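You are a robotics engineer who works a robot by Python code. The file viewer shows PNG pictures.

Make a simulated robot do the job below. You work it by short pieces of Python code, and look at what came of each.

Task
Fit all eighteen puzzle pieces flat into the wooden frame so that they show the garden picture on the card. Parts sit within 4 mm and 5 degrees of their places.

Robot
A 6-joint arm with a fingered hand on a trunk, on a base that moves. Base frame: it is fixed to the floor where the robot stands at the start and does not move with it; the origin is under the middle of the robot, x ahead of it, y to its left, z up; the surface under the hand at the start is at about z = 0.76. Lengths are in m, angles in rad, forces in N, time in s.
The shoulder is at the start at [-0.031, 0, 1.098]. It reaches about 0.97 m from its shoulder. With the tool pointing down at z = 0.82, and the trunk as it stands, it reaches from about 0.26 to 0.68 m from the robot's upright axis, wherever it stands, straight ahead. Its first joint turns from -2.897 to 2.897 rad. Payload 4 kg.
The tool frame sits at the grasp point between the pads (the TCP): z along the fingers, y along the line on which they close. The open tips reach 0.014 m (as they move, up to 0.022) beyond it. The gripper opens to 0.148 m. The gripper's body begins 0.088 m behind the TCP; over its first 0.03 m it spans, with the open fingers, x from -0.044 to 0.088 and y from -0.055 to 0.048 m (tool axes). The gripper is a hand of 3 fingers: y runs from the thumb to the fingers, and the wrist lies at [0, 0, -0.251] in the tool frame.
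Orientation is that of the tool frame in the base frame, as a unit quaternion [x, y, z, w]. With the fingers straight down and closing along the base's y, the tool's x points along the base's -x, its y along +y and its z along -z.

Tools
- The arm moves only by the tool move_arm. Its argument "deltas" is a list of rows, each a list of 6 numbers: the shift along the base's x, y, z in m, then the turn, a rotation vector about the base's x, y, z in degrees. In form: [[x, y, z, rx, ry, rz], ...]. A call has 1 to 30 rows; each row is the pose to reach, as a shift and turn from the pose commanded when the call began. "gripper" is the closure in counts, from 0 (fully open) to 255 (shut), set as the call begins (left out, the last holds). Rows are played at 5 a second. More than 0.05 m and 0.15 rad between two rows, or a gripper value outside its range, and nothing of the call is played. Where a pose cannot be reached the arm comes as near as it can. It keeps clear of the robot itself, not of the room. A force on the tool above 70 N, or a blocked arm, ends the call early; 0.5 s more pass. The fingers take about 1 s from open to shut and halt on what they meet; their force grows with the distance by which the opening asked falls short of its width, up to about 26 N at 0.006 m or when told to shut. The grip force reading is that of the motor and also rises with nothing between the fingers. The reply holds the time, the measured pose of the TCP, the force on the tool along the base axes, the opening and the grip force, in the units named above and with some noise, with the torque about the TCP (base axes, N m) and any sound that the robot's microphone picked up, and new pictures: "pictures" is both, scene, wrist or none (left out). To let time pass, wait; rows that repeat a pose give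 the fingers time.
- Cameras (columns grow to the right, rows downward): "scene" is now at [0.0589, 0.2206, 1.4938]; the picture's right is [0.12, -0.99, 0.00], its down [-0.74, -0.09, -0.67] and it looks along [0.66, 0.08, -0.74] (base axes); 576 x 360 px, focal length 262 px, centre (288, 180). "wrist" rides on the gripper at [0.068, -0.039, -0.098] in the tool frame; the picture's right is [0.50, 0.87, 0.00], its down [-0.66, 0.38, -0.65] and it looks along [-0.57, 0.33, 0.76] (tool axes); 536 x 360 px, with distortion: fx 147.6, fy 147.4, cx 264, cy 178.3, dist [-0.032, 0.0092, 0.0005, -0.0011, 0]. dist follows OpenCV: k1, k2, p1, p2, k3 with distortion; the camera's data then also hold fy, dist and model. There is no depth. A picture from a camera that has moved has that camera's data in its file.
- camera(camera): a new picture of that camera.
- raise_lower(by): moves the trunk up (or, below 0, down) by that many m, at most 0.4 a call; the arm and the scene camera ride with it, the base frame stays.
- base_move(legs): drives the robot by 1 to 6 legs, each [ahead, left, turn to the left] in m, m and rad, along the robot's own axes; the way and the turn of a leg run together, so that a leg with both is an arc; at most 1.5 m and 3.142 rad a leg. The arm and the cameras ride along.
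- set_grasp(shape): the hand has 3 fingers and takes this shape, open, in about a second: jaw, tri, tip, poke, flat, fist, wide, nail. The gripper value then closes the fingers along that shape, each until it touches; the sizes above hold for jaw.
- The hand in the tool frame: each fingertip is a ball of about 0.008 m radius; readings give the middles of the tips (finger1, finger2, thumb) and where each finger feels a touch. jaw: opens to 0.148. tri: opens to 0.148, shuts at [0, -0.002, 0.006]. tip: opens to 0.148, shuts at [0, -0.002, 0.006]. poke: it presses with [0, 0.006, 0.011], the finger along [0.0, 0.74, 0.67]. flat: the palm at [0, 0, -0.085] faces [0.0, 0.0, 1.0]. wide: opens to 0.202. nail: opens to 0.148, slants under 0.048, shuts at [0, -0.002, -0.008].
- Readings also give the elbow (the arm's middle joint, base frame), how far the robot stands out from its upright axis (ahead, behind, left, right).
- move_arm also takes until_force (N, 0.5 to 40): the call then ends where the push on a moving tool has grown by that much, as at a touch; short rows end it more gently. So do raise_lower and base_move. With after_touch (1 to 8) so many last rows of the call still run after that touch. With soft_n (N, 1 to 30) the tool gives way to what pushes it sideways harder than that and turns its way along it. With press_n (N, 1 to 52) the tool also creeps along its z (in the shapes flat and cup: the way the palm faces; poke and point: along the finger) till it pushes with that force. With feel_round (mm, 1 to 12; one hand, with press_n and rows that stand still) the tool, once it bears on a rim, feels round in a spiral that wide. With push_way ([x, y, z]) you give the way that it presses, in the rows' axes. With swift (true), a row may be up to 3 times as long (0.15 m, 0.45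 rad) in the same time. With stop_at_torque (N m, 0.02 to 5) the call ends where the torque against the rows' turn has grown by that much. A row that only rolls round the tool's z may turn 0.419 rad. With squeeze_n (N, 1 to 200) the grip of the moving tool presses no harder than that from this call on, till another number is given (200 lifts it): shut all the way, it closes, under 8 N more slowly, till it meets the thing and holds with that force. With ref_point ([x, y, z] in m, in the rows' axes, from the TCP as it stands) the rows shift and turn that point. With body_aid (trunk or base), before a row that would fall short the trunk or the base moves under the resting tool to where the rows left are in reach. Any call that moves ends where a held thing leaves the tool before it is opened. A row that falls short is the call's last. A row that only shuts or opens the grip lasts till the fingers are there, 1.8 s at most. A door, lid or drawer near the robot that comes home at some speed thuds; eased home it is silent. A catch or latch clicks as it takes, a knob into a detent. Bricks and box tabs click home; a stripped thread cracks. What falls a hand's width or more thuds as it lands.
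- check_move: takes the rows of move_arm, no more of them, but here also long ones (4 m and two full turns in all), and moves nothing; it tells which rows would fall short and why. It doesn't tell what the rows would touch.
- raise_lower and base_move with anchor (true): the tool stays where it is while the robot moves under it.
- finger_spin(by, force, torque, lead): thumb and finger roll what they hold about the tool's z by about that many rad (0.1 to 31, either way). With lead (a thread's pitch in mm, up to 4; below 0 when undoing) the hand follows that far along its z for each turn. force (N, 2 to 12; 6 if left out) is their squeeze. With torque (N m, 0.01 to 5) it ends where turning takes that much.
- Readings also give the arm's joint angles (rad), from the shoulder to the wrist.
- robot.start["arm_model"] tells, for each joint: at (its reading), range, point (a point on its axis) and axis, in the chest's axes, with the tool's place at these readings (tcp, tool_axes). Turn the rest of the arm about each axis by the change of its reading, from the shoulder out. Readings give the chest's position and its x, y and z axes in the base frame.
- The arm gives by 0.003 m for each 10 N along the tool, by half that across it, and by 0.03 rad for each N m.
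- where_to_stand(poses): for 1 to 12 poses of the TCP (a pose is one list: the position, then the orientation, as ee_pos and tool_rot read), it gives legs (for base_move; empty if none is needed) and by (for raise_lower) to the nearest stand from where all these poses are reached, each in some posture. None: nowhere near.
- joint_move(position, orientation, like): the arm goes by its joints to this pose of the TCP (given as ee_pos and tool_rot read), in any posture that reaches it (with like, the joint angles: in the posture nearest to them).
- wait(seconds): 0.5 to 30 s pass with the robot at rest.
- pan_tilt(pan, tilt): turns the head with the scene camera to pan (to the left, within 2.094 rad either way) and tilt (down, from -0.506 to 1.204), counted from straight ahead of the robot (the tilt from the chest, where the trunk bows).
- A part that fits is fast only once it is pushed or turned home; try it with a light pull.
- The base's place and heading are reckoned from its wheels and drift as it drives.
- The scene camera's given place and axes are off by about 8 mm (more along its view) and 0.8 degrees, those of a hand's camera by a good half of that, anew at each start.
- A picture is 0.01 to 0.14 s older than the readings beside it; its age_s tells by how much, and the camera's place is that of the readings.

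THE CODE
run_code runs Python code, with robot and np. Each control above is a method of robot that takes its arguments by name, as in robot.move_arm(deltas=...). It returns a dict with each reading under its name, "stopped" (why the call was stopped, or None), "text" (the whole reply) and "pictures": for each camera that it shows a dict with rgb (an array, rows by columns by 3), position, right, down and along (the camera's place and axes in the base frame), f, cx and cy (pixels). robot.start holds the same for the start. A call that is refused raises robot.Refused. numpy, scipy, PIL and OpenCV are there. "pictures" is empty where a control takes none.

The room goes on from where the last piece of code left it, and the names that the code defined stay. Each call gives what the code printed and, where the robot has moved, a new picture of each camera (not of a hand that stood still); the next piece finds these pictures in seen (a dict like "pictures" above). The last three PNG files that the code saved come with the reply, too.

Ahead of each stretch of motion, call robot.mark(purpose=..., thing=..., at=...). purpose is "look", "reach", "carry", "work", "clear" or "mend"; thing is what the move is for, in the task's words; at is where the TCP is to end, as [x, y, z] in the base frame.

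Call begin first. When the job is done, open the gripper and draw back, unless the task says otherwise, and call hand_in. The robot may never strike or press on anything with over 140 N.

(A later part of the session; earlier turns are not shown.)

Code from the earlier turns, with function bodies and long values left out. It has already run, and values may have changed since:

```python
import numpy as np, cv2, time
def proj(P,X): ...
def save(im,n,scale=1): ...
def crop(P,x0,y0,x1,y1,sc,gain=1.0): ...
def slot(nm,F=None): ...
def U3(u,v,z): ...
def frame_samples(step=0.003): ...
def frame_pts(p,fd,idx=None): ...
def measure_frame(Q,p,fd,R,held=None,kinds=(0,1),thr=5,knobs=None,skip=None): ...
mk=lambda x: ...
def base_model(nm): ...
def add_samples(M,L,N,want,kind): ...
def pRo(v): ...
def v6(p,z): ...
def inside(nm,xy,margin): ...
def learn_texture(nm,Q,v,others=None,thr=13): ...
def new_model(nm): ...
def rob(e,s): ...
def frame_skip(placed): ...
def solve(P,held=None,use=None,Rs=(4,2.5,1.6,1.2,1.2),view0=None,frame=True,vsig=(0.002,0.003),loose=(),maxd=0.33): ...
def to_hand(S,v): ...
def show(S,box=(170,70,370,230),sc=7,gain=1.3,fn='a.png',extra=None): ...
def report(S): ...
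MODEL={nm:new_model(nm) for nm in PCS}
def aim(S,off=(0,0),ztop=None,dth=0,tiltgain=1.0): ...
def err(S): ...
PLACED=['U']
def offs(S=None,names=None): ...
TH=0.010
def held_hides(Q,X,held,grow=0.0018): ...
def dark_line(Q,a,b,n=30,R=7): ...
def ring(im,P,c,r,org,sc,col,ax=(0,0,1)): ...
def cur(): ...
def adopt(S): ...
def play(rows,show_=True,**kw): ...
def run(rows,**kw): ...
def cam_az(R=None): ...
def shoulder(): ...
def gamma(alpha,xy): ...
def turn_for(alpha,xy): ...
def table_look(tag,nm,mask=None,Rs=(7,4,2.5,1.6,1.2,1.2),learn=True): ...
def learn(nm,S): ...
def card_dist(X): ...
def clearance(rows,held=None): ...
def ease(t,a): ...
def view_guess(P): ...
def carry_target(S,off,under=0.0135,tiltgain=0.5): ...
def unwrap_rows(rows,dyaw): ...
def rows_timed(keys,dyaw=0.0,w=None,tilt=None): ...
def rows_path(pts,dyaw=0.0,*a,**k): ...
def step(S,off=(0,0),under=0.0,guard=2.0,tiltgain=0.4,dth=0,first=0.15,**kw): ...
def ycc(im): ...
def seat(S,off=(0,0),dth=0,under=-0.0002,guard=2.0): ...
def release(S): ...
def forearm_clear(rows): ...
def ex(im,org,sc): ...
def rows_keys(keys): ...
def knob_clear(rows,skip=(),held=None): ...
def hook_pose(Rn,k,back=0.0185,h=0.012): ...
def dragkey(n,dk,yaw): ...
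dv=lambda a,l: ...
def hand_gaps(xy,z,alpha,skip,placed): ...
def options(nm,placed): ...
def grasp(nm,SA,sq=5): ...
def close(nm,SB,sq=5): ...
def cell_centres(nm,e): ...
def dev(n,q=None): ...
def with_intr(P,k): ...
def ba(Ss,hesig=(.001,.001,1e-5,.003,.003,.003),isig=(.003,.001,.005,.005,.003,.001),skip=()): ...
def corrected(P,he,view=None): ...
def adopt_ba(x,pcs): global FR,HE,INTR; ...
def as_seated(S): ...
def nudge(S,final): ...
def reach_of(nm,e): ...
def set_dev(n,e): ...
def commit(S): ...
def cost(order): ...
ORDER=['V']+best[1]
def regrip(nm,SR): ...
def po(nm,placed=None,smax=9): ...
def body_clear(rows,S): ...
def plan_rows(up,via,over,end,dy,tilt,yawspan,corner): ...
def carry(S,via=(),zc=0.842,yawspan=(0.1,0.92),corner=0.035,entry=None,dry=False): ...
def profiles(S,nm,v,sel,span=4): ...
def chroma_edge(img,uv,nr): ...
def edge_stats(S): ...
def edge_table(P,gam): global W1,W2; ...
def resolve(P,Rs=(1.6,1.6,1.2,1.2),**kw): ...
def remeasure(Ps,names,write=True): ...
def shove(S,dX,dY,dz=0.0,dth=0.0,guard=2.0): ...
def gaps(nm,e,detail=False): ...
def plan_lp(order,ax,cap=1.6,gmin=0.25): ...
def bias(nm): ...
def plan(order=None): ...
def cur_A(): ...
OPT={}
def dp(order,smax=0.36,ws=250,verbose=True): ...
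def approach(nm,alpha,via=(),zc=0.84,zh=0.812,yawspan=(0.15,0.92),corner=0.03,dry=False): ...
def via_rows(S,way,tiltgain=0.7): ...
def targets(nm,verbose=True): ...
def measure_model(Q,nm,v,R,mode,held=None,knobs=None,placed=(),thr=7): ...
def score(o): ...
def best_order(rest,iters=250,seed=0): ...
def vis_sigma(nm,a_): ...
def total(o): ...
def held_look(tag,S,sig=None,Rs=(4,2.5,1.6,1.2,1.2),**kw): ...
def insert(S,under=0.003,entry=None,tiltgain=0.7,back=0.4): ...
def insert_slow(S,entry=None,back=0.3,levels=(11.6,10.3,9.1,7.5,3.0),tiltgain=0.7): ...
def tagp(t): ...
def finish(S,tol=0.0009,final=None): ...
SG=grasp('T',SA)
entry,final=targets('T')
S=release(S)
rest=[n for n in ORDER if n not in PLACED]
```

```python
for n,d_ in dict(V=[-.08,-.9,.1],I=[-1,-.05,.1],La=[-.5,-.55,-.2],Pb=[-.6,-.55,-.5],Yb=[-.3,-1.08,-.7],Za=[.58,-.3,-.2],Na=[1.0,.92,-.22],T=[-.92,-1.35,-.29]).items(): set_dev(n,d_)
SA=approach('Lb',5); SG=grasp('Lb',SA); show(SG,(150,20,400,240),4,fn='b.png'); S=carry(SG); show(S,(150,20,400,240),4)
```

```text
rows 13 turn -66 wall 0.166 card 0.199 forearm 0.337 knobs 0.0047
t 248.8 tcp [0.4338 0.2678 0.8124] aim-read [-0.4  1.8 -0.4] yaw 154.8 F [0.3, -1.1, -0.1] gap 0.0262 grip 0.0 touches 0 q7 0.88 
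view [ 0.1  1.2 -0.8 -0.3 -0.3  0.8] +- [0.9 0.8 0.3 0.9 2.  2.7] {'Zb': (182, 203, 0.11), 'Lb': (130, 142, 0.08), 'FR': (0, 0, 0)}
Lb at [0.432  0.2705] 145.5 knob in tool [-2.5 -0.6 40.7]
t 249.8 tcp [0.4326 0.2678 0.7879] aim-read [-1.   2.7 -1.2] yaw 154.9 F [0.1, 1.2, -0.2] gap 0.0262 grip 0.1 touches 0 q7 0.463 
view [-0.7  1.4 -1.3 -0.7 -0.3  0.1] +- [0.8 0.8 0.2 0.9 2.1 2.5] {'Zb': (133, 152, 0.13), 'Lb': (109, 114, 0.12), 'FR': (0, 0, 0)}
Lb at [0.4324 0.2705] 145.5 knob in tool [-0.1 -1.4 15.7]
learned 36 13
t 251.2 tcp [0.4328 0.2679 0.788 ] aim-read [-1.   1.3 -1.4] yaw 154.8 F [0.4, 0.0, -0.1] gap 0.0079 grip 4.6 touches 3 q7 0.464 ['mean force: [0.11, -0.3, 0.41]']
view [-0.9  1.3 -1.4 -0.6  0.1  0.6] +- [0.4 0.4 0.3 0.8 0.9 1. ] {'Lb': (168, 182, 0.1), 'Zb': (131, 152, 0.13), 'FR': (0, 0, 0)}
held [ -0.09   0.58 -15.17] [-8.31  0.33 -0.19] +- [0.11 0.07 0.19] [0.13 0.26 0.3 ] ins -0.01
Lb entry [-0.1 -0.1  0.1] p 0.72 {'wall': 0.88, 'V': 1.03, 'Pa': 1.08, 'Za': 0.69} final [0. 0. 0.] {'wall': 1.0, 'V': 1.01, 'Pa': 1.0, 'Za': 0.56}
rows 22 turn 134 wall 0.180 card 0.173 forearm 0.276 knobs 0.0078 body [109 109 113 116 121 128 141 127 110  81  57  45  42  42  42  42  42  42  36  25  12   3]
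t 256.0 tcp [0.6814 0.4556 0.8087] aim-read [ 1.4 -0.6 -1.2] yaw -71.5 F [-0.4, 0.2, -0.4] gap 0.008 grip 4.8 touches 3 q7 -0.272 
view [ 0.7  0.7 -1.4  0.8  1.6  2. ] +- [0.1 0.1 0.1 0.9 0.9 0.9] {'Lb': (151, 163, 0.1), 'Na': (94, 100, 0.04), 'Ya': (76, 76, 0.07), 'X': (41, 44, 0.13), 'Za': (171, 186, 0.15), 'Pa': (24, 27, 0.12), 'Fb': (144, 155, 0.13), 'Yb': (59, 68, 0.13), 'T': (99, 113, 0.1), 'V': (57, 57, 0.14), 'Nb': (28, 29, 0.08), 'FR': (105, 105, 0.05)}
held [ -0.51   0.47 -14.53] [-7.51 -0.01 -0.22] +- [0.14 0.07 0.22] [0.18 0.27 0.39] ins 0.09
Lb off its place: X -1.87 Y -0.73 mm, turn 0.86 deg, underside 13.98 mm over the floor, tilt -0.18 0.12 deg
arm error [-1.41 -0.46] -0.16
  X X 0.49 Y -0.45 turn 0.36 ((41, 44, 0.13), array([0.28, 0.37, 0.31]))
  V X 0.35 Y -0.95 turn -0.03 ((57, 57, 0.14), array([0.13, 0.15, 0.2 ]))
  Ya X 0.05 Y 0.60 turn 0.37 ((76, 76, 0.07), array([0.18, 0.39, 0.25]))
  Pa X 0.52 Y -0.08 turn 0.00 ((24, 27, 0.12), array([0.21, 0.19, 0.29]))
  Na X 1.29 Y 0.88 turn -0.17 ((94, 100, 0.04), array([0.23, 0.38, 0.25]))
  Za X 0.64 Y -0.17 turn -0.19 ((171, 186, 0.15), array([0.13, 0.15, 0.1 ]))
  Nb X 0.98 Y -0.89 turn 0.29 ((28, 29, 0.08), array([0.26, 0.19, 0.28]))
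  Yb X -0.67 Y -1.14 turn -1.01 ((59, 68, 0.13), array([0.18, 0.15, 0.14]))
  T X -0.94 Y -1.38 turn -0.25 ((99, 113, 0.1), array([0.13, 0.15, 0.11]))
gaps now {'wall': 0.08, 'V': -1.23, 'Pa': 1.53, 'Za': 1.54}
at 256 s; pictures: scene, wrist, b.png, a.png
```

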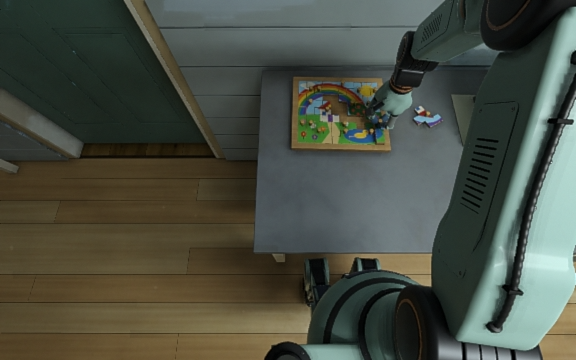

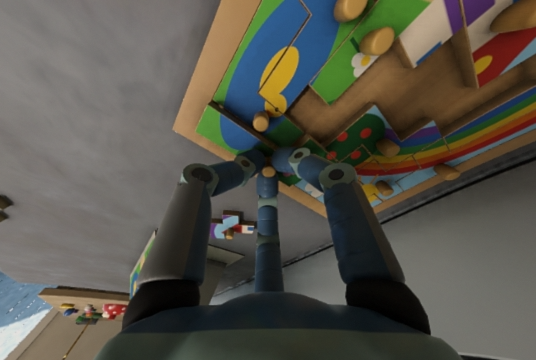

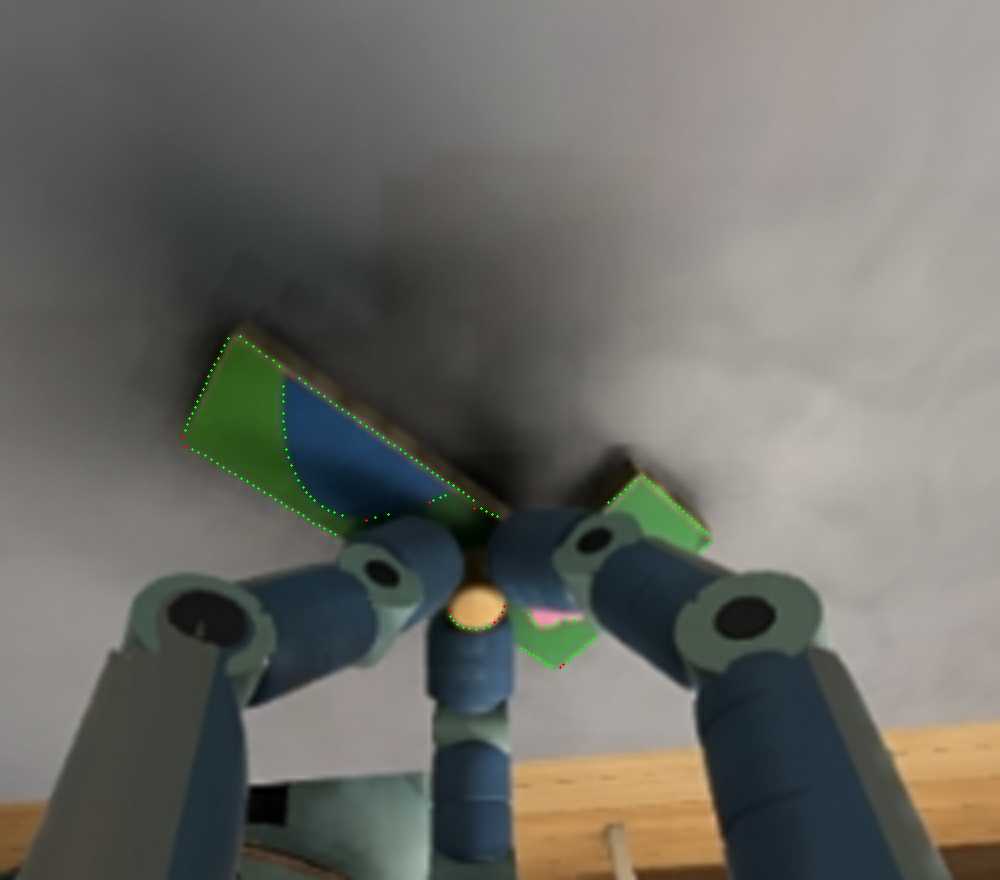

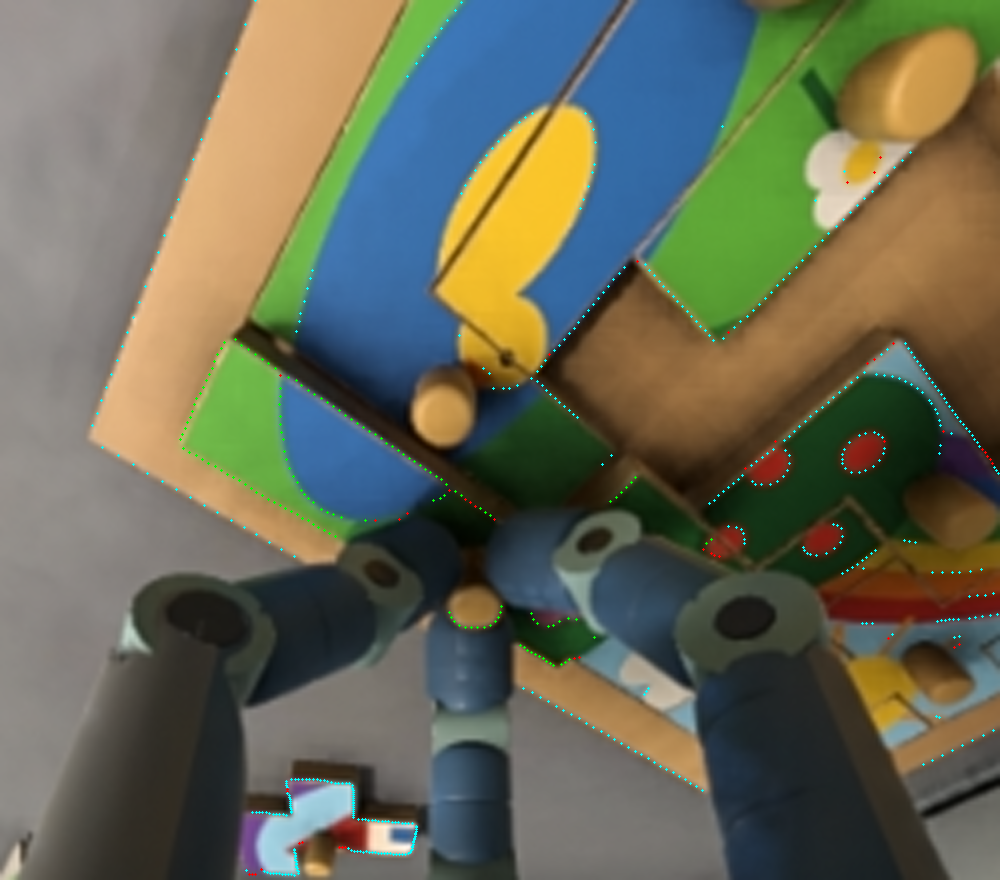

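```python
set_dev('V',[0.2,-.92,0.03]); entry,final=targets('Lb'); entry=np.array([0.00008,-0.0001,0.0])
S=insert_slow(S,entry,back=0.35); show(S,(170,60,370,240),5,gain=1.6)
```

```text
Lb entry [0.1 0.  0. ] p 0.66 {'wall': 0.9, 'V': 0.88, 'Pa': 1.0, 'Za': 0.61} final [0.2 0.  0. ] {'wall': 0.8, 'V': 0.98, 'Pa': 1.0, 'Za': 0.64}
cmd [  0.69  -1.38 -10.99] [ 0.12 -0.09 -0.86]
t 257.4 tcp [0.6826 0.4534 0.7964] aim-read [ 0.3  1.5 -0.1] yaw -72.2 F [-0.8, -0.3, 0.4] gap 0.008 grip 4.8 touches 3 q7 -0.262 
view [ 0.1  1.1 -0.5  0.7  1.3  0.3] +- [0.1 0.1 0.1 0.8 0.8 0.9] {'Lb': (134, 159, 0.12), 'Na': (69, 76, 0.06), 'Ya': (55, 55, 0.05), 'X': (45, 49, 0.11), 'Za': (162, 186, 0.18), 'Pa': (27, 27, 0.12), 'Fb': (117, 149, 0.14), 'Yb': (41, 47, 0.13), 'T': (85, 102, 0.11), 'V': (59, 64, 0.11), 'Nb': (29, 29, 0.08), 'FR': (99, 99, 0.06)}
held [ -0.5    0.43 -14.36] [-7.71 -0.22 -0.06] +- [0.15 0.09 0.23] [0.18 0.3  0.45] ins 0.20
Lb off its place: X -0.04 Y -0.57 mm, turn -0.15 deg, underside 2.71 mm over the floor, tilt -0.09 0.35 deg
arm error [ 0.33 -0.24] -0.45
gaps now {'wall': 0.4, 'V': 0.47, 'Pa': 1.46, 'Za': 1.15}
at 257 s; pictures: scene, wrist, a.png
```

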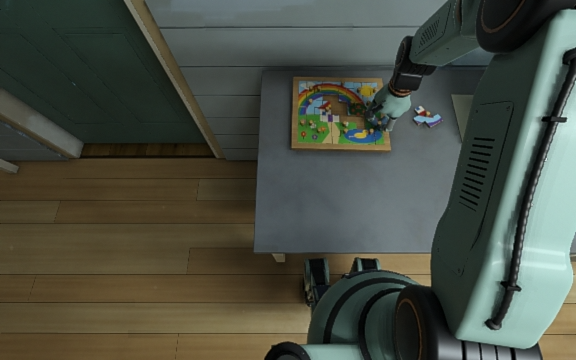

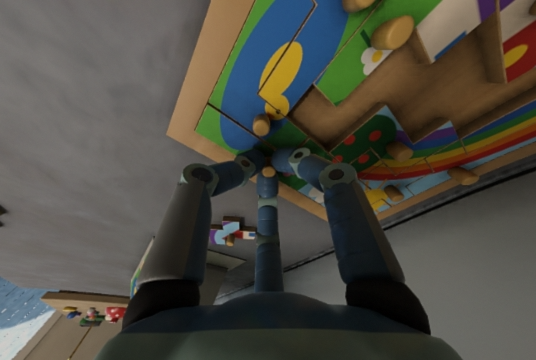

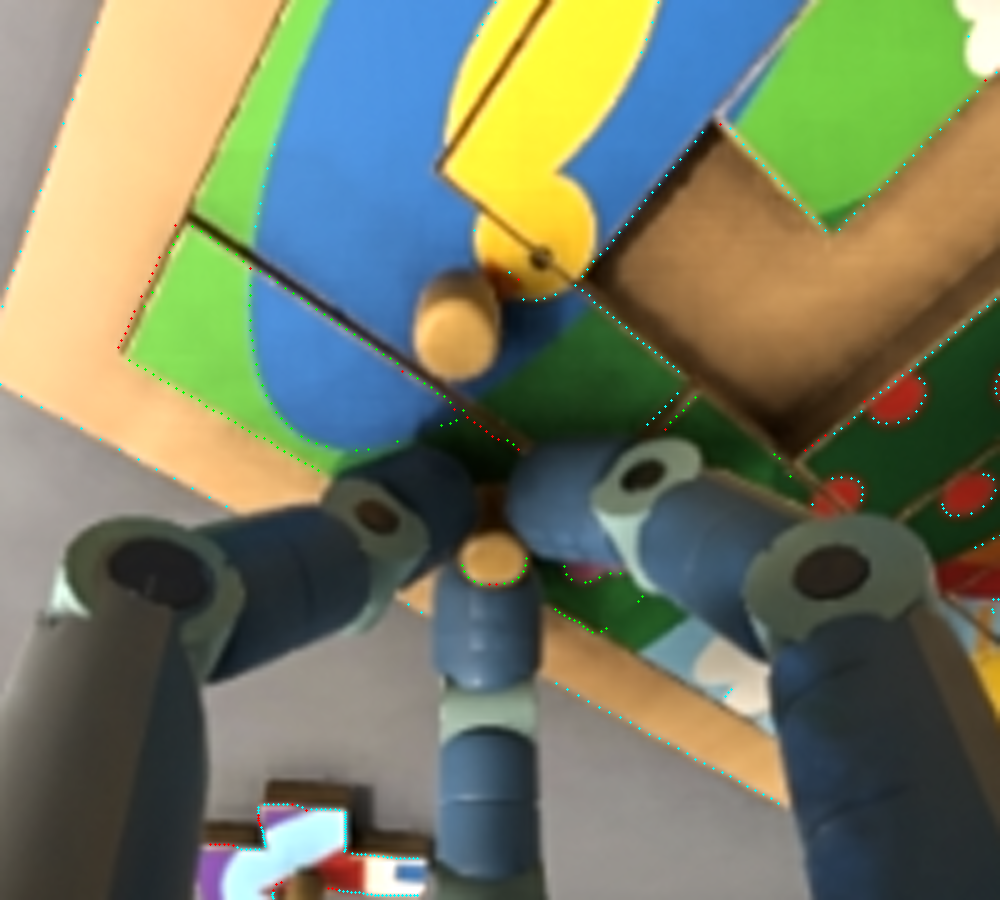

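```python
S,ok=finish(S,tol=0.0013,final=np.array([0.0006,-0.0004,0])); show(S,(170,60,370,240),5,gain=1.6)
```

```text
cmd [ 0.28 -0.6  -2.81] [0.   0.   0.15]
t 258.2 tcp [0.6849 0.4531 0.7941] aim-read [-2.   0.8 -1. ] yaw -72.4 F [-0.4, 0.3, 0.2] gap 0.008 grip 5.7 touches 3 q7 -0.264 
view [-1.2  0.9 -0.8  2.7  0.7  3.8] +- [0.1 0.1 0.1 0.8 0.8 0.9] {'Lb': (131, 164, 0.1), 'Na': (65, 71, 0.07), 'Ya': (52, 53, 0.05), 'X': (48, 52, 0.09), 'Za': (163, 187, 0.15), 'Pa': (27, 27, 0.07), 'Fb': (124, 142, 0.14), 'Yb': (41, 43, 0.12), 'T': (80, 99, 0.13), 'V': (52, 55, 0.1), 'Nb': (29, 29, 0.08), 'FR': (96, 96, 0.05)}
held [  0.1    0.66 -14.74] [-7.62 -0.49 -0.71] +- [0.15 0.07 0.23] [0.16 0.25 0.4 ] ins -0.19
Lb off its place: X 1.19 Y 0.66 mm, turn -0.03 deg, underside -0.23 mm over the floor, tilt -0.74 0.38 deg
arm error [0.03 0.74] 0.25
Lb off its place: X 0.51 Y 0.39 mm, turn 0.22 deg, underside -0.00 mm over the floor, tilt -0.01 0.00 deg
(49, 49, 0.07) {'wall': 0.24, 'V': 1.12, 'Pa': 0.55, 'Za': 0.77}
miss 0.87
at 258 s; pictures: scene, wrist, a.png
```

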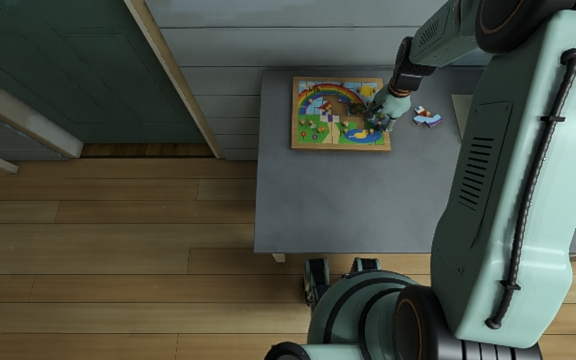

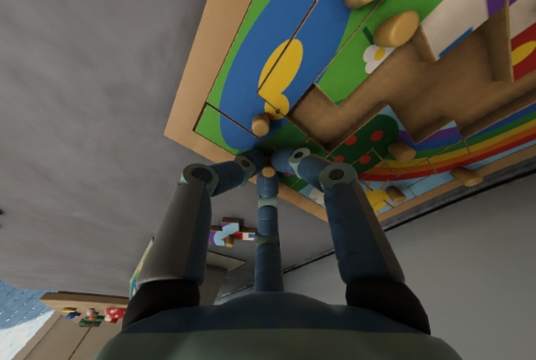

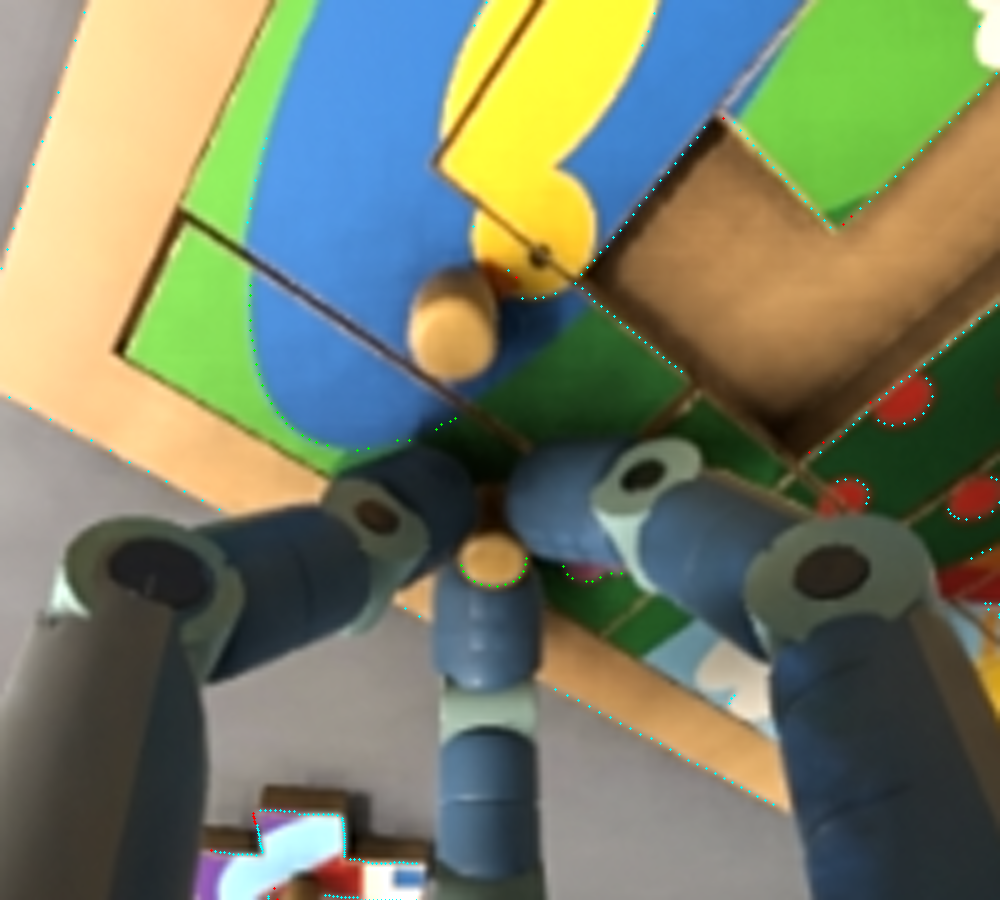

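```python
S=release(S); print({n:(dev(n)*[1e3,1e3,57.3]).round(2).tolist() for n in PLACED}); print(cur_A()); rest=[n for n in ORDER if n not in PLACED]; OPT.clear()
plan(); dp(rest); po('Zb',smax=0.36)
```

```text
t 259.2 tcp [0.6848 0.4532 0.794 ] aim-read [-1.1  0.8 -0.7] yaw -72.4 F [0.3, 0.0, -0.4] gap 0.0261 grip 0.0 touches 0 q7 -0.264 ['mean force: [0.0, -0.12, -0.21]']
view [-1.2  0.9 -0.8  2.7  0.6  3.9] +- [0.1 0.1 0.1 0.8 0.8 0.9] {'Na': (65, 71, 0.05), 'Ya': (51, 52, 0.05), 'X': (37, 39, 0.09), 'Za': (159, 177, 0.16), 'Pa': (10, 10, 0.07), 'Fb': (143, 179, 0.18), 'Yb': (39, 44, 0.1), 'T': (84, 100, 0.14), 'Lb': (31, 32, 0.07), 'V': (51, 55, 0.1), 'Nb': (29, 29, 0.08), 'FR': (96, 96, 0.05)}
  X X 0.53 Y -0.42 turn 0.38 ((37, 39, 0.09), array([0.28, 0.39, 0.35]))
  V X 0.42 Y -1.09 turn -0.20 ((51, 55, 0.1), array([0.12, 0.15, 0.2 ]))
  Ya X -0.05 Y 0.59 turn 0.37 ((51, 52, 0.05), array([0.19, 0.4 , 0.3 ]))
  Pa X 0.68 Y 0.25 turn 0.01 ((10, 10, 0.07), array([0.24, 0.22, 0.29]))
  Na X 1.30 Y 0.84 turn -0.16 ((65, 71, 0.05), array([0.27, 0.39, 0.29]))
  Za X 0.79 Y -0.32 turn -0.21 ((159, 177, 0.16), array([0.13, 0.14, 0.09]))
  Nb X 1.18 Y -0.93 turn 0.17 ((29, 29, 0.08), array([0.25, 0.19, 0.27]))
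  Yb X -0.57 Y -1.39 turn -0.90 ((39, 44, 0.1), array([0.22, 0.15, 0.12]))
  T X -0.86 Y -1.54 turn -0.20 ((84, 100, 0.14), array([0.14, 0.15, 0.11]))
  Lb X 0.50 Y 0.30 turn 0.06 ((31, 32, 0.07), array([0.17, 0.15, 0.23]))
{'U': [0.98, 0.0, 0.19], 'X': [0.5, -0.55, 0.33], 'Pb': [-0.6, -0.55, -0.5], 'V': [0.4, -1.06, -0.17], 'I': [-1.0, -0.05, 0.1], 'Ya': [-0.13, 0.53, 0.36], 'La': [-0.5, -0.55, -0.2], 'Pa': [0.57, 0.08, -0.01], 'Na': [1.0, 0.92, -0.22], 'Za': [0.72, -0.28, -0.21], 'Nb': [1.09, -0.92, 0.21], 'W': [0.2, 0.72, -0.08], 'Fa': [-0.76, 1.08, 0.36], 'Yb': [-0.56, -1.28, -0.88], 'T': [-0.87, -1.52, -0.2], 'Lb': [0.5, 0.33, 0.12]}
137.83165588605377
cost -19.18
Zb  final  0.72 -1.28 room 1.60 1.32
Fb  final -0.00 -0.00 room 1.26 1.50
Zb  al  150  turn in    12 carry   -12  A2  138 sig 0.29 knob 0.014 wall 0.152
Fb  al  135  turn in    -3 carry   149  A2  284 sig 0.33 knob 0.009 wall 0.092
{'al': -180.0, 'A1': 180.0, 'A2': 168.489, 'sig': 0.322, 'knob': 0.007, 'wall': 0.143}
{'al': -175.0, 'A1': 185.0, 'A2': 173.489, 'sig': 0.316, 'knob': 0.004, 'wall': 0.142}
{'al': -90.0, 'A1': -90.0, 'A2': 258.489, 'sig': 0.286, 'knob': 0.014, 'wall': 0.152}
{'al': -85.0, 'A1': -85.0, 'A2': 263.489, 'sig': 0.287, 'knob': 0.016, 'wall': 0.152}
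{'al': -80.0, 'A1': -80.0, 'A2': 268.489, 'sig': 0.286, 'knob': 0.016, 'wall': 0.152}
{'al': -75.0, 'A1': -75.0, 'A2': 273.489, 'sig': 0.302, 'knob': 0.014, 'wall': 0.151}
{'al': -70.0, 'A1': -70.0, 'A2': 278.489, 'sig': 0.336, 'knob': 0.012, 'wall': 0.148}
{'al': 10.0, 'A1': 10.0, 'A2': -1.511, 'sig': 0.314, 'knob': 0.005, 'wall': 0.105}
{'al': 15.0, 'A1': 15.0, 'A2': 3.489, 'sig': 0.309, 'knob': 0.007, 'wall': 0.103}
{'al': 20.0, 'A1': 20.0, 'A2': 8.489, 'sig': 0.307, 'knob': 0.01, 'wall': 0.103}
{'al': 25.0, 'A1': 25.0, 'A2': 13.489, 'sig': 0.331, 'knob': 0.012, 'wall': 0.102}
{'al': 30.0, 'A1': 30.0, 'A2': 18.489, 'sig': 0.328, 'knob': 0.014, 'wall': 0.103}
{'al': 35.0, 'A1': 35.0, 'A2': 23.489, 'sig': 0.328, 'knob': 0.016, 'wall': 0.104}
{'al': 40.0, 'A1': 40.0, 'A2': 28.489, 'sig': 0.332, 'knob': 0.016, 'wall': 0.106}
{'al': 45.0, 'A1': 45.0, 'A2': 33.489, 'sig': 0.356, 'knob': 0.014, 'wall': 0.108}
{'al': 145.0, 'A1': 145.0, 'A2': 133.489, 'sig': 0.333, 'knob': 0.012, 'wall': 0.152}
{'al': 150.0, 'A1': 150.0, 'A2': 138.489, 'sig': 0.29, 'knob': 0.014, 'wall': 0.152}
{'al': 155.0, 'A1': 155.0, 'A2': 143.489, 'sig': 0.292, 'knob': 0.016, 'wall': 0.152}
{'al': 160.0, 'A1': 160.0, 'A2': 148.489, 'sig': 0.316, 'knob': 0.016, 'wall': 0.152}
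{'al': 165.0, 'A1': 165.0, 'A2': 153.489, 'sig': 0.336, 'knob': 0.014, 'wall': 0.151}
{'al': 170.0, 'A1': 170.0, 'A2': 158.489, 'sig': 0.33, 'knob': 0.012, 'wall': 0.148}
{'al': 175.0, 'A1': 175.0, 'A2': 163.489, 'sig': 0.33, 'knob': 0.009, 'wall': 0.146}
at 259 s; pictures: scene, wrist
```

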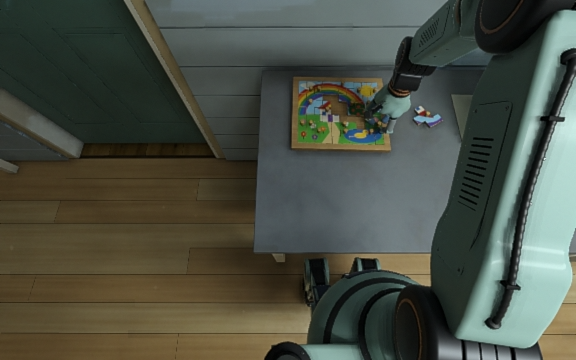

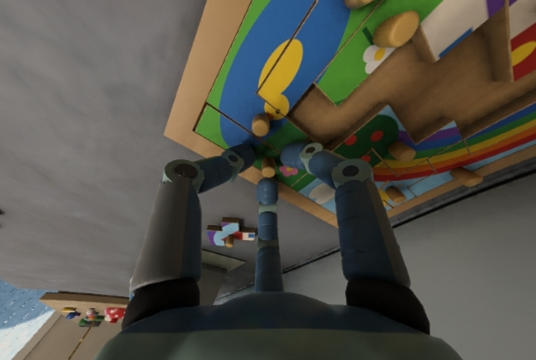

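```python
for n,d_ in dict(V=[.2,-.97,-.05],Nb=[.85,-.9,.25],Yb=[-.45,-1.15,-.8],Za=[.65,-.3,-.2],T=[-.9,-1.43,-.25]).items(): set_dev(n,d_)
SA=approach('Zb',152); SG=grasp('Zb',SA); show(SG,(150,20,400,240),4,fn='b.png'); S=carry(SG); show(S,(150,20,400,240),4)
```

```text
rows 15 turn 14 wall 0.180 card 0.095 forearm 0.242 knobs 0.0048
t 262.6 tcp [0.4629 0.0639 0.8112] aim-read [0.4 2.2 0.8] yaw -58.1 F [-1.0, 0.4, 0.2] gap 0.0262 grip 0.0 touches 0 q7 -1.686 
view [-0.1  1.   2.1 -0.3 -0.  -0. ] +- [1.3 1.3 0.8 3.  2.9 3. ] {'Zb': (64, 71, 0.09), 'FR': (0, 0, 0)}
Zb at [0.4647 0.0662] -68.1 knob in tool [ 0.2  2.3 42.4]
t 263.6 tcp [0.4658 0.066  0.7862] aim-read [-0.9  0.1  0.5] yaw -58.0 F [-0.5, -0.1, 0.3] gap 0.0262 grip 0.0 touches 0 q7 -1.705 
view [-0.4  0.3  0.6 -0.1  0.  -0.1] +- [1.3 1.3 0.5 3.  3.  2.9] {'Zb': (45, 49, 0.07), 'FR': (0, 0, 0)}
Zb at [0.4644 0.0653] -68.1 knob in tool [-0.2 -1.4 15.9]
learned 38 9
t 264.9 tcp [0.4658 0.0657 0.7861] aim-read [-0.4  0.6  0.7] yaw -58.1 F [-0.2, 1.1, 0.4] gap 0.0075 grip 3.7 touches 3 q7 -1.705 ['mean force: [0.08, -0.13, 0.26]']
view [-0.4  0.6  0.7  0.2  0.3  0.4] +- [0.4 0.4 0.4 1.  1.  1. ] {'Zb': (98, 103, 0.06), 'FR': (0, 0, 0)}
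held [  0.84   0.18 -15.9 ] [-9.69 -0.01  0.08] +- [0.15 0.11 0.23] [0.17 0.32 0.25] ins -0.03
Zb entry [-0.2 -0.5  0. ] p 0.90 {'V': 1.41, 'Pa': 1.76, 'Za': 1.06, 'Nb': 1.12, 'T': 1.53, 'Lb': 1.62} final [ 0.7 -1.   0. ] {'V': 0.51, 'Pa': 2.07, 'Za': 0.81, 'Nb': 0.62, 'T': 1.37, 'Lb': 0.72}
rows 18 turn -12 wall 0.153 card 0.110 forearm 0.260 knobs 0.0088 body [292 292 290 265 229 195 158 117  79  50  40  40  40  41  39  23   8   4]
t 269.0 tcp [0.6943 0.537  0.8062] aim-read [-0.2  0.4  2.1] yaw -70.1 F [-0.3, -0.4, -0.8] gap 0.0091 grip 4.9 touches 3 q7 -0.119 
view [-0.4  1.1 -0.  -0.7  0.8  0.7] +- [0.1 0.1 0.1 0.5 0.8 0.7] {'Zb': (78, 94, 0.1), 'W': (82, 87, 0.07), 'Na': (78, 107, 0.09), 'Ya': (61, 61, 0.05), 'X': (24, 33, 0.07), 'Za': (16, 16, 0.15), 'Pa': (35, 35, 0.13), 'Fa': (78, 80, 0.07), 'Fb': (32, 32, 0.21), 'Yb': (116, 127, 0.12), 'Pb': (14, 18, 0.17), 'T': (83, 87, 0.07), 'Lb': (28, 28, 0.05), 'V': (48, 48, 0.13), 'Nb': (25, 25, 0.09), 'U': (65, 78, 0.12), 'FR': (143, 143, 0.05)}
held [  1.06   0.02 -15.54] [-8.02 -0.73 -0.62] +- [0.19 0.15 0.3 ] [0.23 0.41 0.39] ins 0.01
Zb off its place: X -0.73 Y -0.78 mm, turn 1.67 deg, underside 11.76 mm over the floor, tilt -0.68 0.50 deg
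arm error [-0.7  -0.15] -2.09
  U X 1.02 Y -0.03 turn 0.18 ((65, 78, 0.12), array([0.22, 0.21, 0.28]))
  X X 0.55 Y -0.59 turn 0.32 ((24, 33, 0.07), array([0.28, 0.32, 0.34]))
  Pb X -0.54 Y -0.48 turn -0.51 ((14, 18, 0.17), array([0.23, 0.17, 0.38]))
  V X 0.24 Y -0.98 turn -0.10 ((48, 48, 0.13), array([0.16, 0.25, 0.23]))
  Ya X -0.10 Y 0.53 turn 0.37 ((61, 61, 0.05), array([0.23, 0.44, 0.29]))
  Pa X 0.69 Y 0.31 turn 0.14 ((35, 35, 0.13), array([0.21, 0.24, 0.34]))
  Na X 0.88 Y 0.81 turn -0.20 ((78, 107, 0.09), array([0.17, 0.29, 0.21]))
  Za X 0.50 Y -0.34 turn -0.08 ((16, 16, 0.15), array([0.26, 0.25, 0.35]))
  Nb X 0.81 Y -0.96 turn 0.02 ((25, 25, 0.09), array([0.23, 0.17, 0.22]))
  W X 0.43 Y 0.83 turn 0.10 ((82, 87, 0.07), array([0.17, 0.19, 0.24]))
  Fa X -0.80 Y 1.01 turn 0.32 ((78, 80, 0.07), array([0.3 , 0.2 , 0.26]))
  Yb X -0.30 Y -1.08 turn -0.60 ((116, 127, 0.12), array([0.12, 0.15, 0.08]))
  T X -0.71 Y -1.34 turn -0.17 ((83, 87, 0.07), array([0.13, 0.15, 0.16]))
  Lb X 0.56 Y 0.43 turn 0.12 ((28, 28, 0.05), array([0.22, 0.21, 0.28]))
gaps now {'V': 0.82, 'Pa': 1.92, 'Za': 0.2, 'Nb': 1.45, 'T': 0.32, 'Lb': 1.08}
at 269 s; pictures: scene, wrist, b.png, a.png
```

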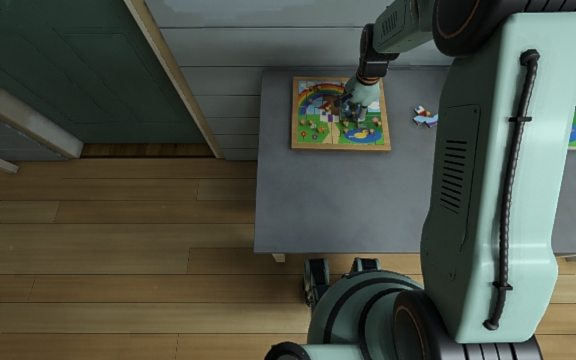

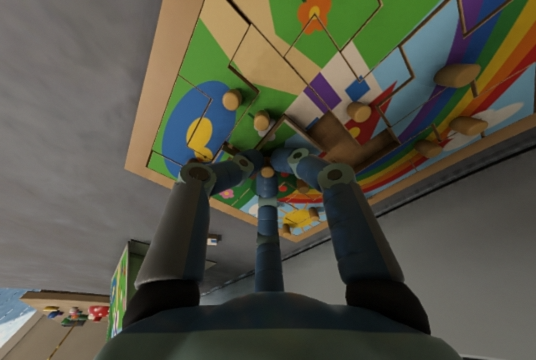

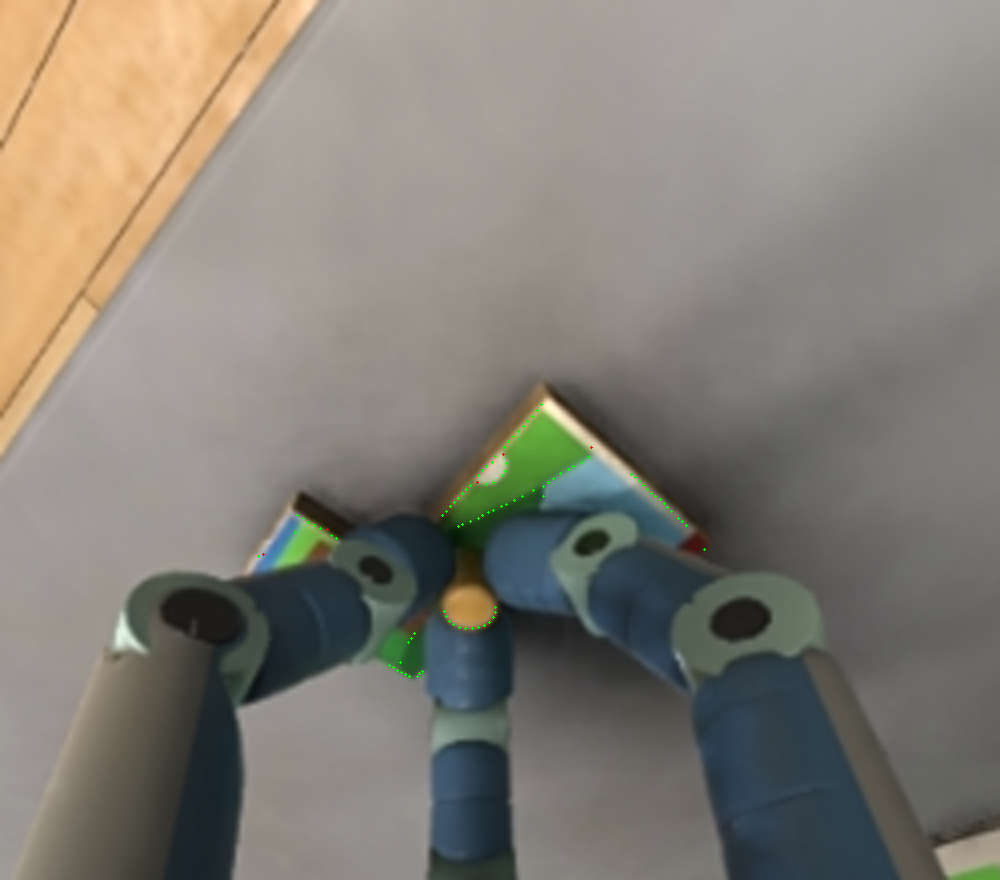

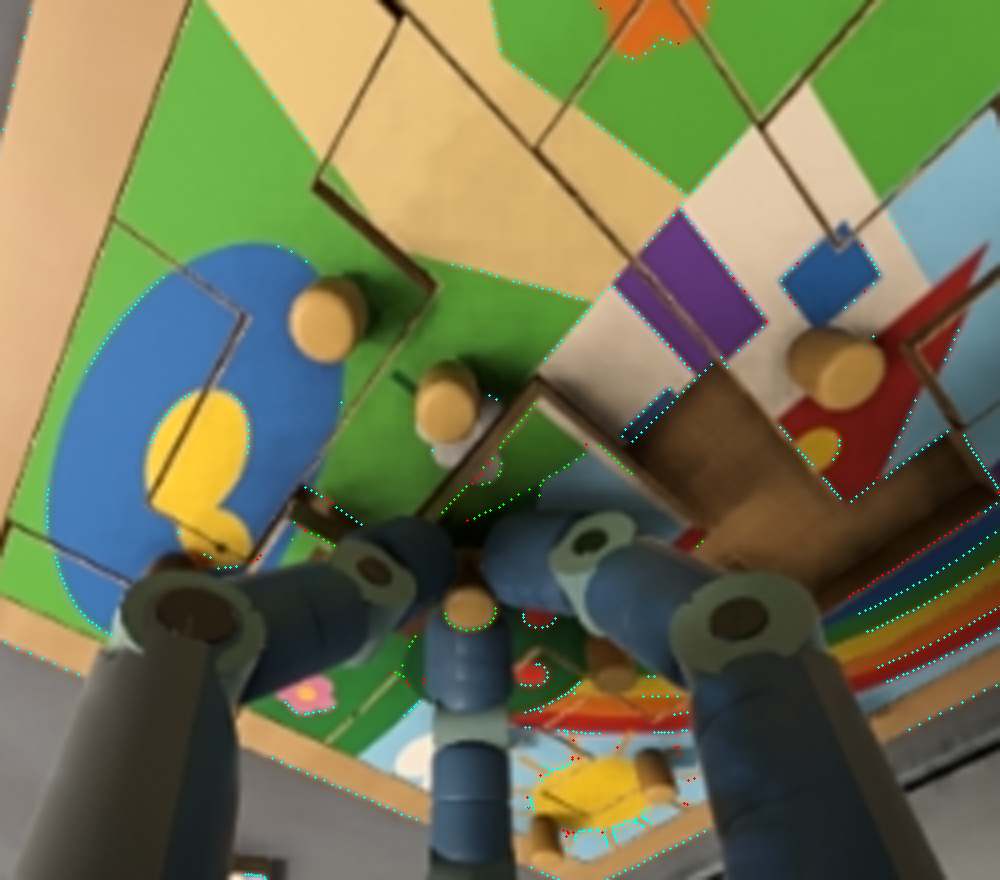

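```python
def overlay(S,nm,v,box,sc,gain,fn):
    Q=S['Q']; im=crop(Q,*box,sc,gain); org=np.array(box[:2]); Rp,o=pRo(v); M=MODEL[nm]; k0=M['kind']==0
    for dz,col in((0,(255,0,255)),(-TH,(0,255,255))):
        X=(M['L'][k0]+M['N'][k0]*0.00015+[0,0,dz])@Rp.T+o
        for t in proj(Q,X): cv2.circle(im,tuple(((t+.5-org)*sc).astype(int).tolist()),1,col,-1)
    save(im,fn)
overlay(SG,'Zb',SG['hw'],(205,105,335,200),8,1.2,'b.png'); overlay(S,'Zb',S['hw'],(205,105,335,200),8,2.0,'a.png')
profiles(SG,'Zb',SG['hw'],lambda M:(M['L'][:,0]<-0.038)&(M['L'][:,1]>-0.008)&(M['L'][:,1]<0.006))
profiles(S,'Zb',S['hw'],lambda M:(M['L'][:,0]<-0.038)&(M['L'][:,1]>-0.008)&(M['L'][:,1]<0.006))
```

```text
n 10 band px -2.22 px/mm 1.32
 -4.0 [49 45 42]
 -3.5 [47 43 38]
 -3.0 [43 38 32]
 -2.5 [40 33 24]
 -2.0 [41 32 21]
 -1.5 [59 48 33]
 -1.0 [91 77 60]
 -0.5 [127 113  93]
  0.0 [160 146 124]
  0.5 [174 160 137]
  1.0 [173 164 138]
  1.5 [165 162 133]
  2.0 [149 154 122]
  2.5 [123 139 102]
  3.0 [ 98 125  82]
  3.5 [ 86 120  74]
  4.0 [ 79 120  71]
n 10 band px -2.24 px/mm 1.32
 -4.0 [36 27 18]
 -3.5 [32 23 13]
 -3.0 [36 25 15]
 -2.5 [44 32 20]
 -2.0 [50 38 25]
 -1.5 [57 44 29]
 -1.0 [66 52 36]
 -0.5 [85 71 54]
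  0.0 [106  91  73]
  0.5 [116 102  83]
  1.0 [117 107  86]
  1.5 [112 105  84]
  2.0 [98 98 74]
  2.5 [79 86 60]
  3.0 [63 76 48]
  3.5 [51 70 40]
  4.0 [46 70 38]
at 269 s; pictures: b.png, a.png
```

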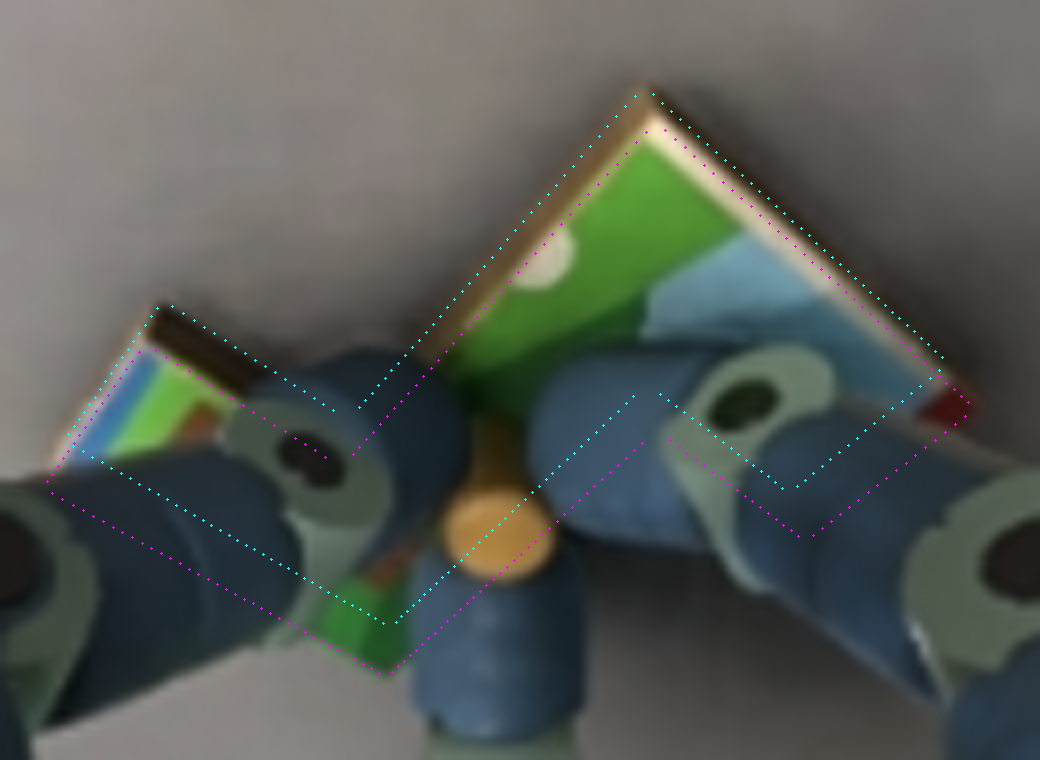

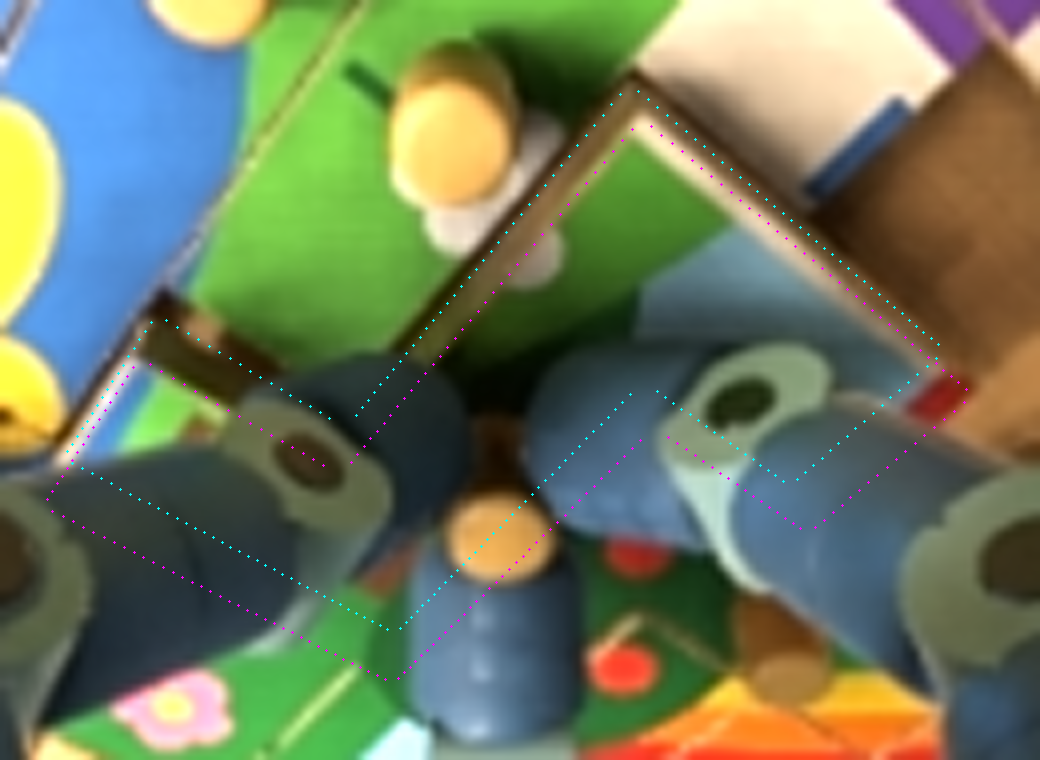

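```python
entry,final=targets('Zb'); entry[0]+=0.0001
S=insert_slow(S,entry,back=0.3,levels=(11.6,10.7,9.4,7.5,3.0)); show(S,(170,60,370,240),5,gain=1.6)
```

```text
Zb entry [-0.2 -0.6  0. ] p 0.92 {'V': 1.4, 'Pa': 1.76, 'Za': 1.16, 'Nb': 1.19, 'T': 1.45, 'Lb': 1.64} final [ 0.7 -1.   0. ] {'V': 0.53, 'Pa': 2.07, 'Za': 0.81, 'Nb': 0.79, 'T': 1.33, 'Lb': 0.74}
cmd [ 0.13 -0.51 -8.76] [ 0.47 -0.36 -1.67]
t 270.5 tcp [0.6938 0.5364 0.7976] aim-read [ 0.2  1.2 -0.2] yaw -71.7 F [-0.1, 1.0, 0.8] gap 0.0092 grip 5.0 touches 3 q7 -0.094 
view [0.8 1.3 0.  0.3 0.7 2.5] +- [0.1 0.1 0.1 0.5 0.8 0.7] {'Zb': (70, 81, 0.13), 'W': (76, 81, 0.06), 'Na': (92, 118, 0.08), 'Ya': (67, 67, 0.05), 'X': (19, 30, 0.14), 'Za': (25, 26, 0.17), 'Pa': (41, 41, 0.11), 'Fa': (45, 50, 0.1), 'Fb': (32, 39, 0.14), 'Yb': (107, 120, 0.13), 'Pb': (13, 17, 0.13), 'T': (73, 73, 0.07), 'Lb': (33, 33, 0.06), 'V': (42, 42, 0.11), 'Nb': (25, 25, 0.09), 'U': (64, 80, 0.12), 'FR': (136, 136, 0.05)}
held [  1.2   -0.27 -15.43] [-8.16 -1.3  -0.89] +- [0.24 0.15 0.33] [0.25 0.42 0.43] ins 0.12
Zb off its place: X -0.01 Y -0.30 mm, turn 0.04 deg, underside 3.34 mm over the floor, tilt -0.98 0.51 deg
arm error [0.03 0.6 ] 0.23
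gaps now {'V': 1.28, 'Pa': 1.56, 'Za': 0.87, 'Nb': 1.69, 'T': 1.54, 'Lb': 1.46}
at 270 s; pictures: scene, wrist, a.png
```

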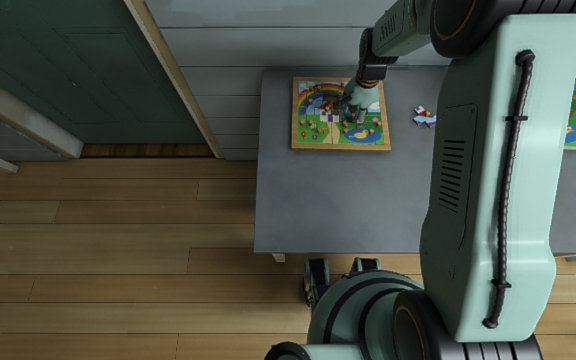

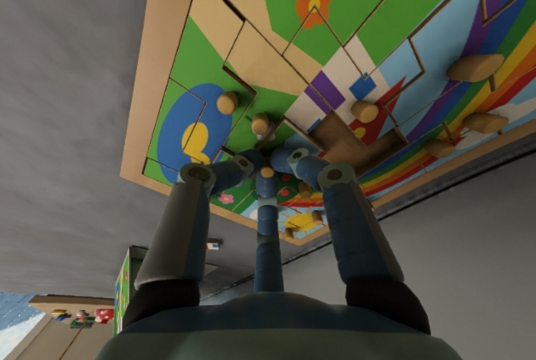

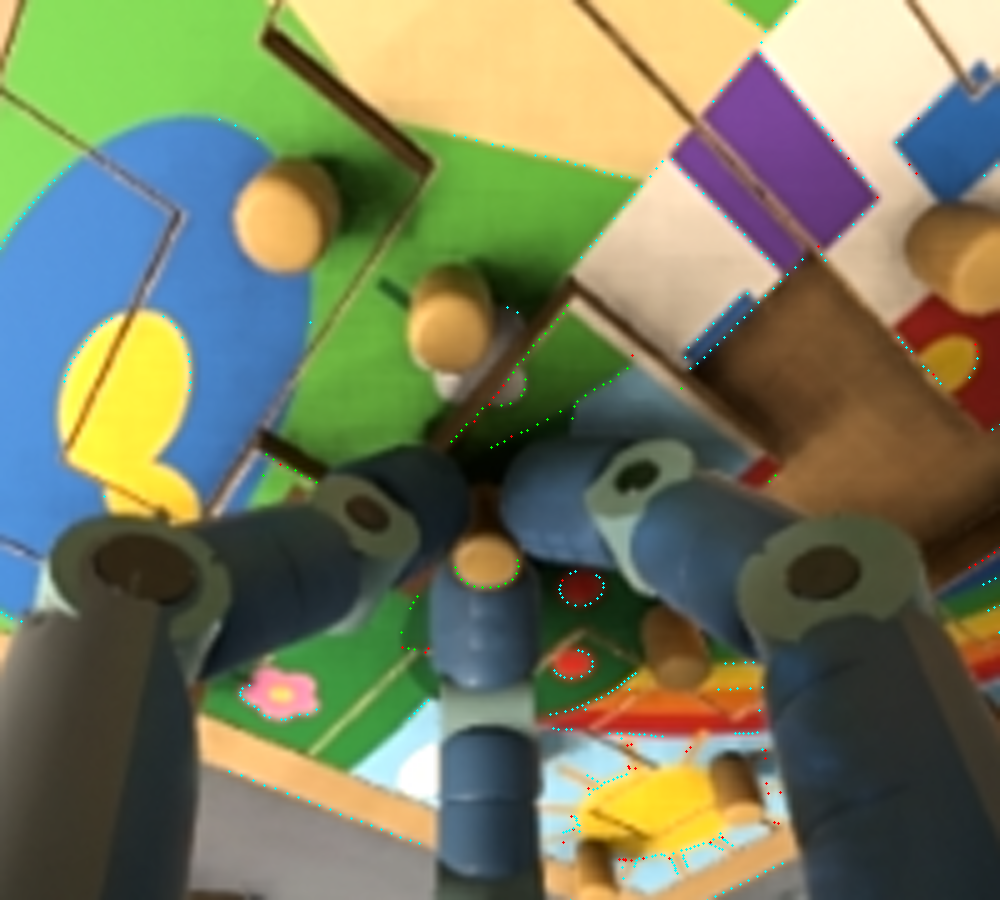

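```python
S,ok=finish(S,tol=0.001,final=np.array([0.0008,-0.0013,0])); show(S,(170,60,370,240),5,gain=1.6)
```

```text
cmd [-0.84 -0.97 -3.44] [ 0.    0.   -0.04]
t 271.3 tcp [0.6929 0.5348 0.7973] aim-read [ 0.9  1.9 -3.2] yaw -71.7 F [-0.2, 0.1, -1.3] gap 0.0092 grip 5.2 touches 3 q7 -0.096 
view [ 1.   1.9 -2.2 -0.8  0.6  1.7] +- [0.1 0.1 0.1 0.5 0.8 0.7] {'Zb': (65, 80, 0.16), 'W': (73, 78, 0.07), 'Na': (95, 123, 0.1), 'Ya': (68, 68, 0.06), 'X': (19, 24, 0.1), 'Za': (27, 27, 0.07), 'Pa': (37, 41, 0.08), 'Fa': (41, 45, 0.12), 'Fb': (41, 41, 0.11), 'Yb': (105, 115, 0.13), 'Pb': (13, 17, 0.14), 'T': (81, 81, 0.06), 'Lb': (31, 32, 0.04), 'V': (42, 42, 0.12), 'Nb': (25, 25, 0.1), 'U': (69, 84, 0.13), 'FR': (136, 136, 0.05)}
held [  1.21  -0.12 -15.41] [-8.32 -1.16 -0.88] +- [0.26 0.15 0.35] [0.25 0.44 0.44] ins 0.14
Zb off its place: X 0.84 Y -0.98 mm, turn -0.13 deg, underside 0.93 mm over the floor, tilt -0.91 0.33 deg
arm error [0.05 0.16] 1.01
Zb off its place: X 1.11 Y -0.67 mm, turn 0.14 deg, underside 0.01 mm over the floor, tilt -0.01 0.00 deg
(41, 42, 0.09) {'V': 0.1, 'Pa': 1.65, 'Za': 0.48, 'Nb': 1.34, 'T': 1.44, 'Lb': 0.35}
miss 0.83
at 271 s; pictures: scene, wrist, a.png
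```

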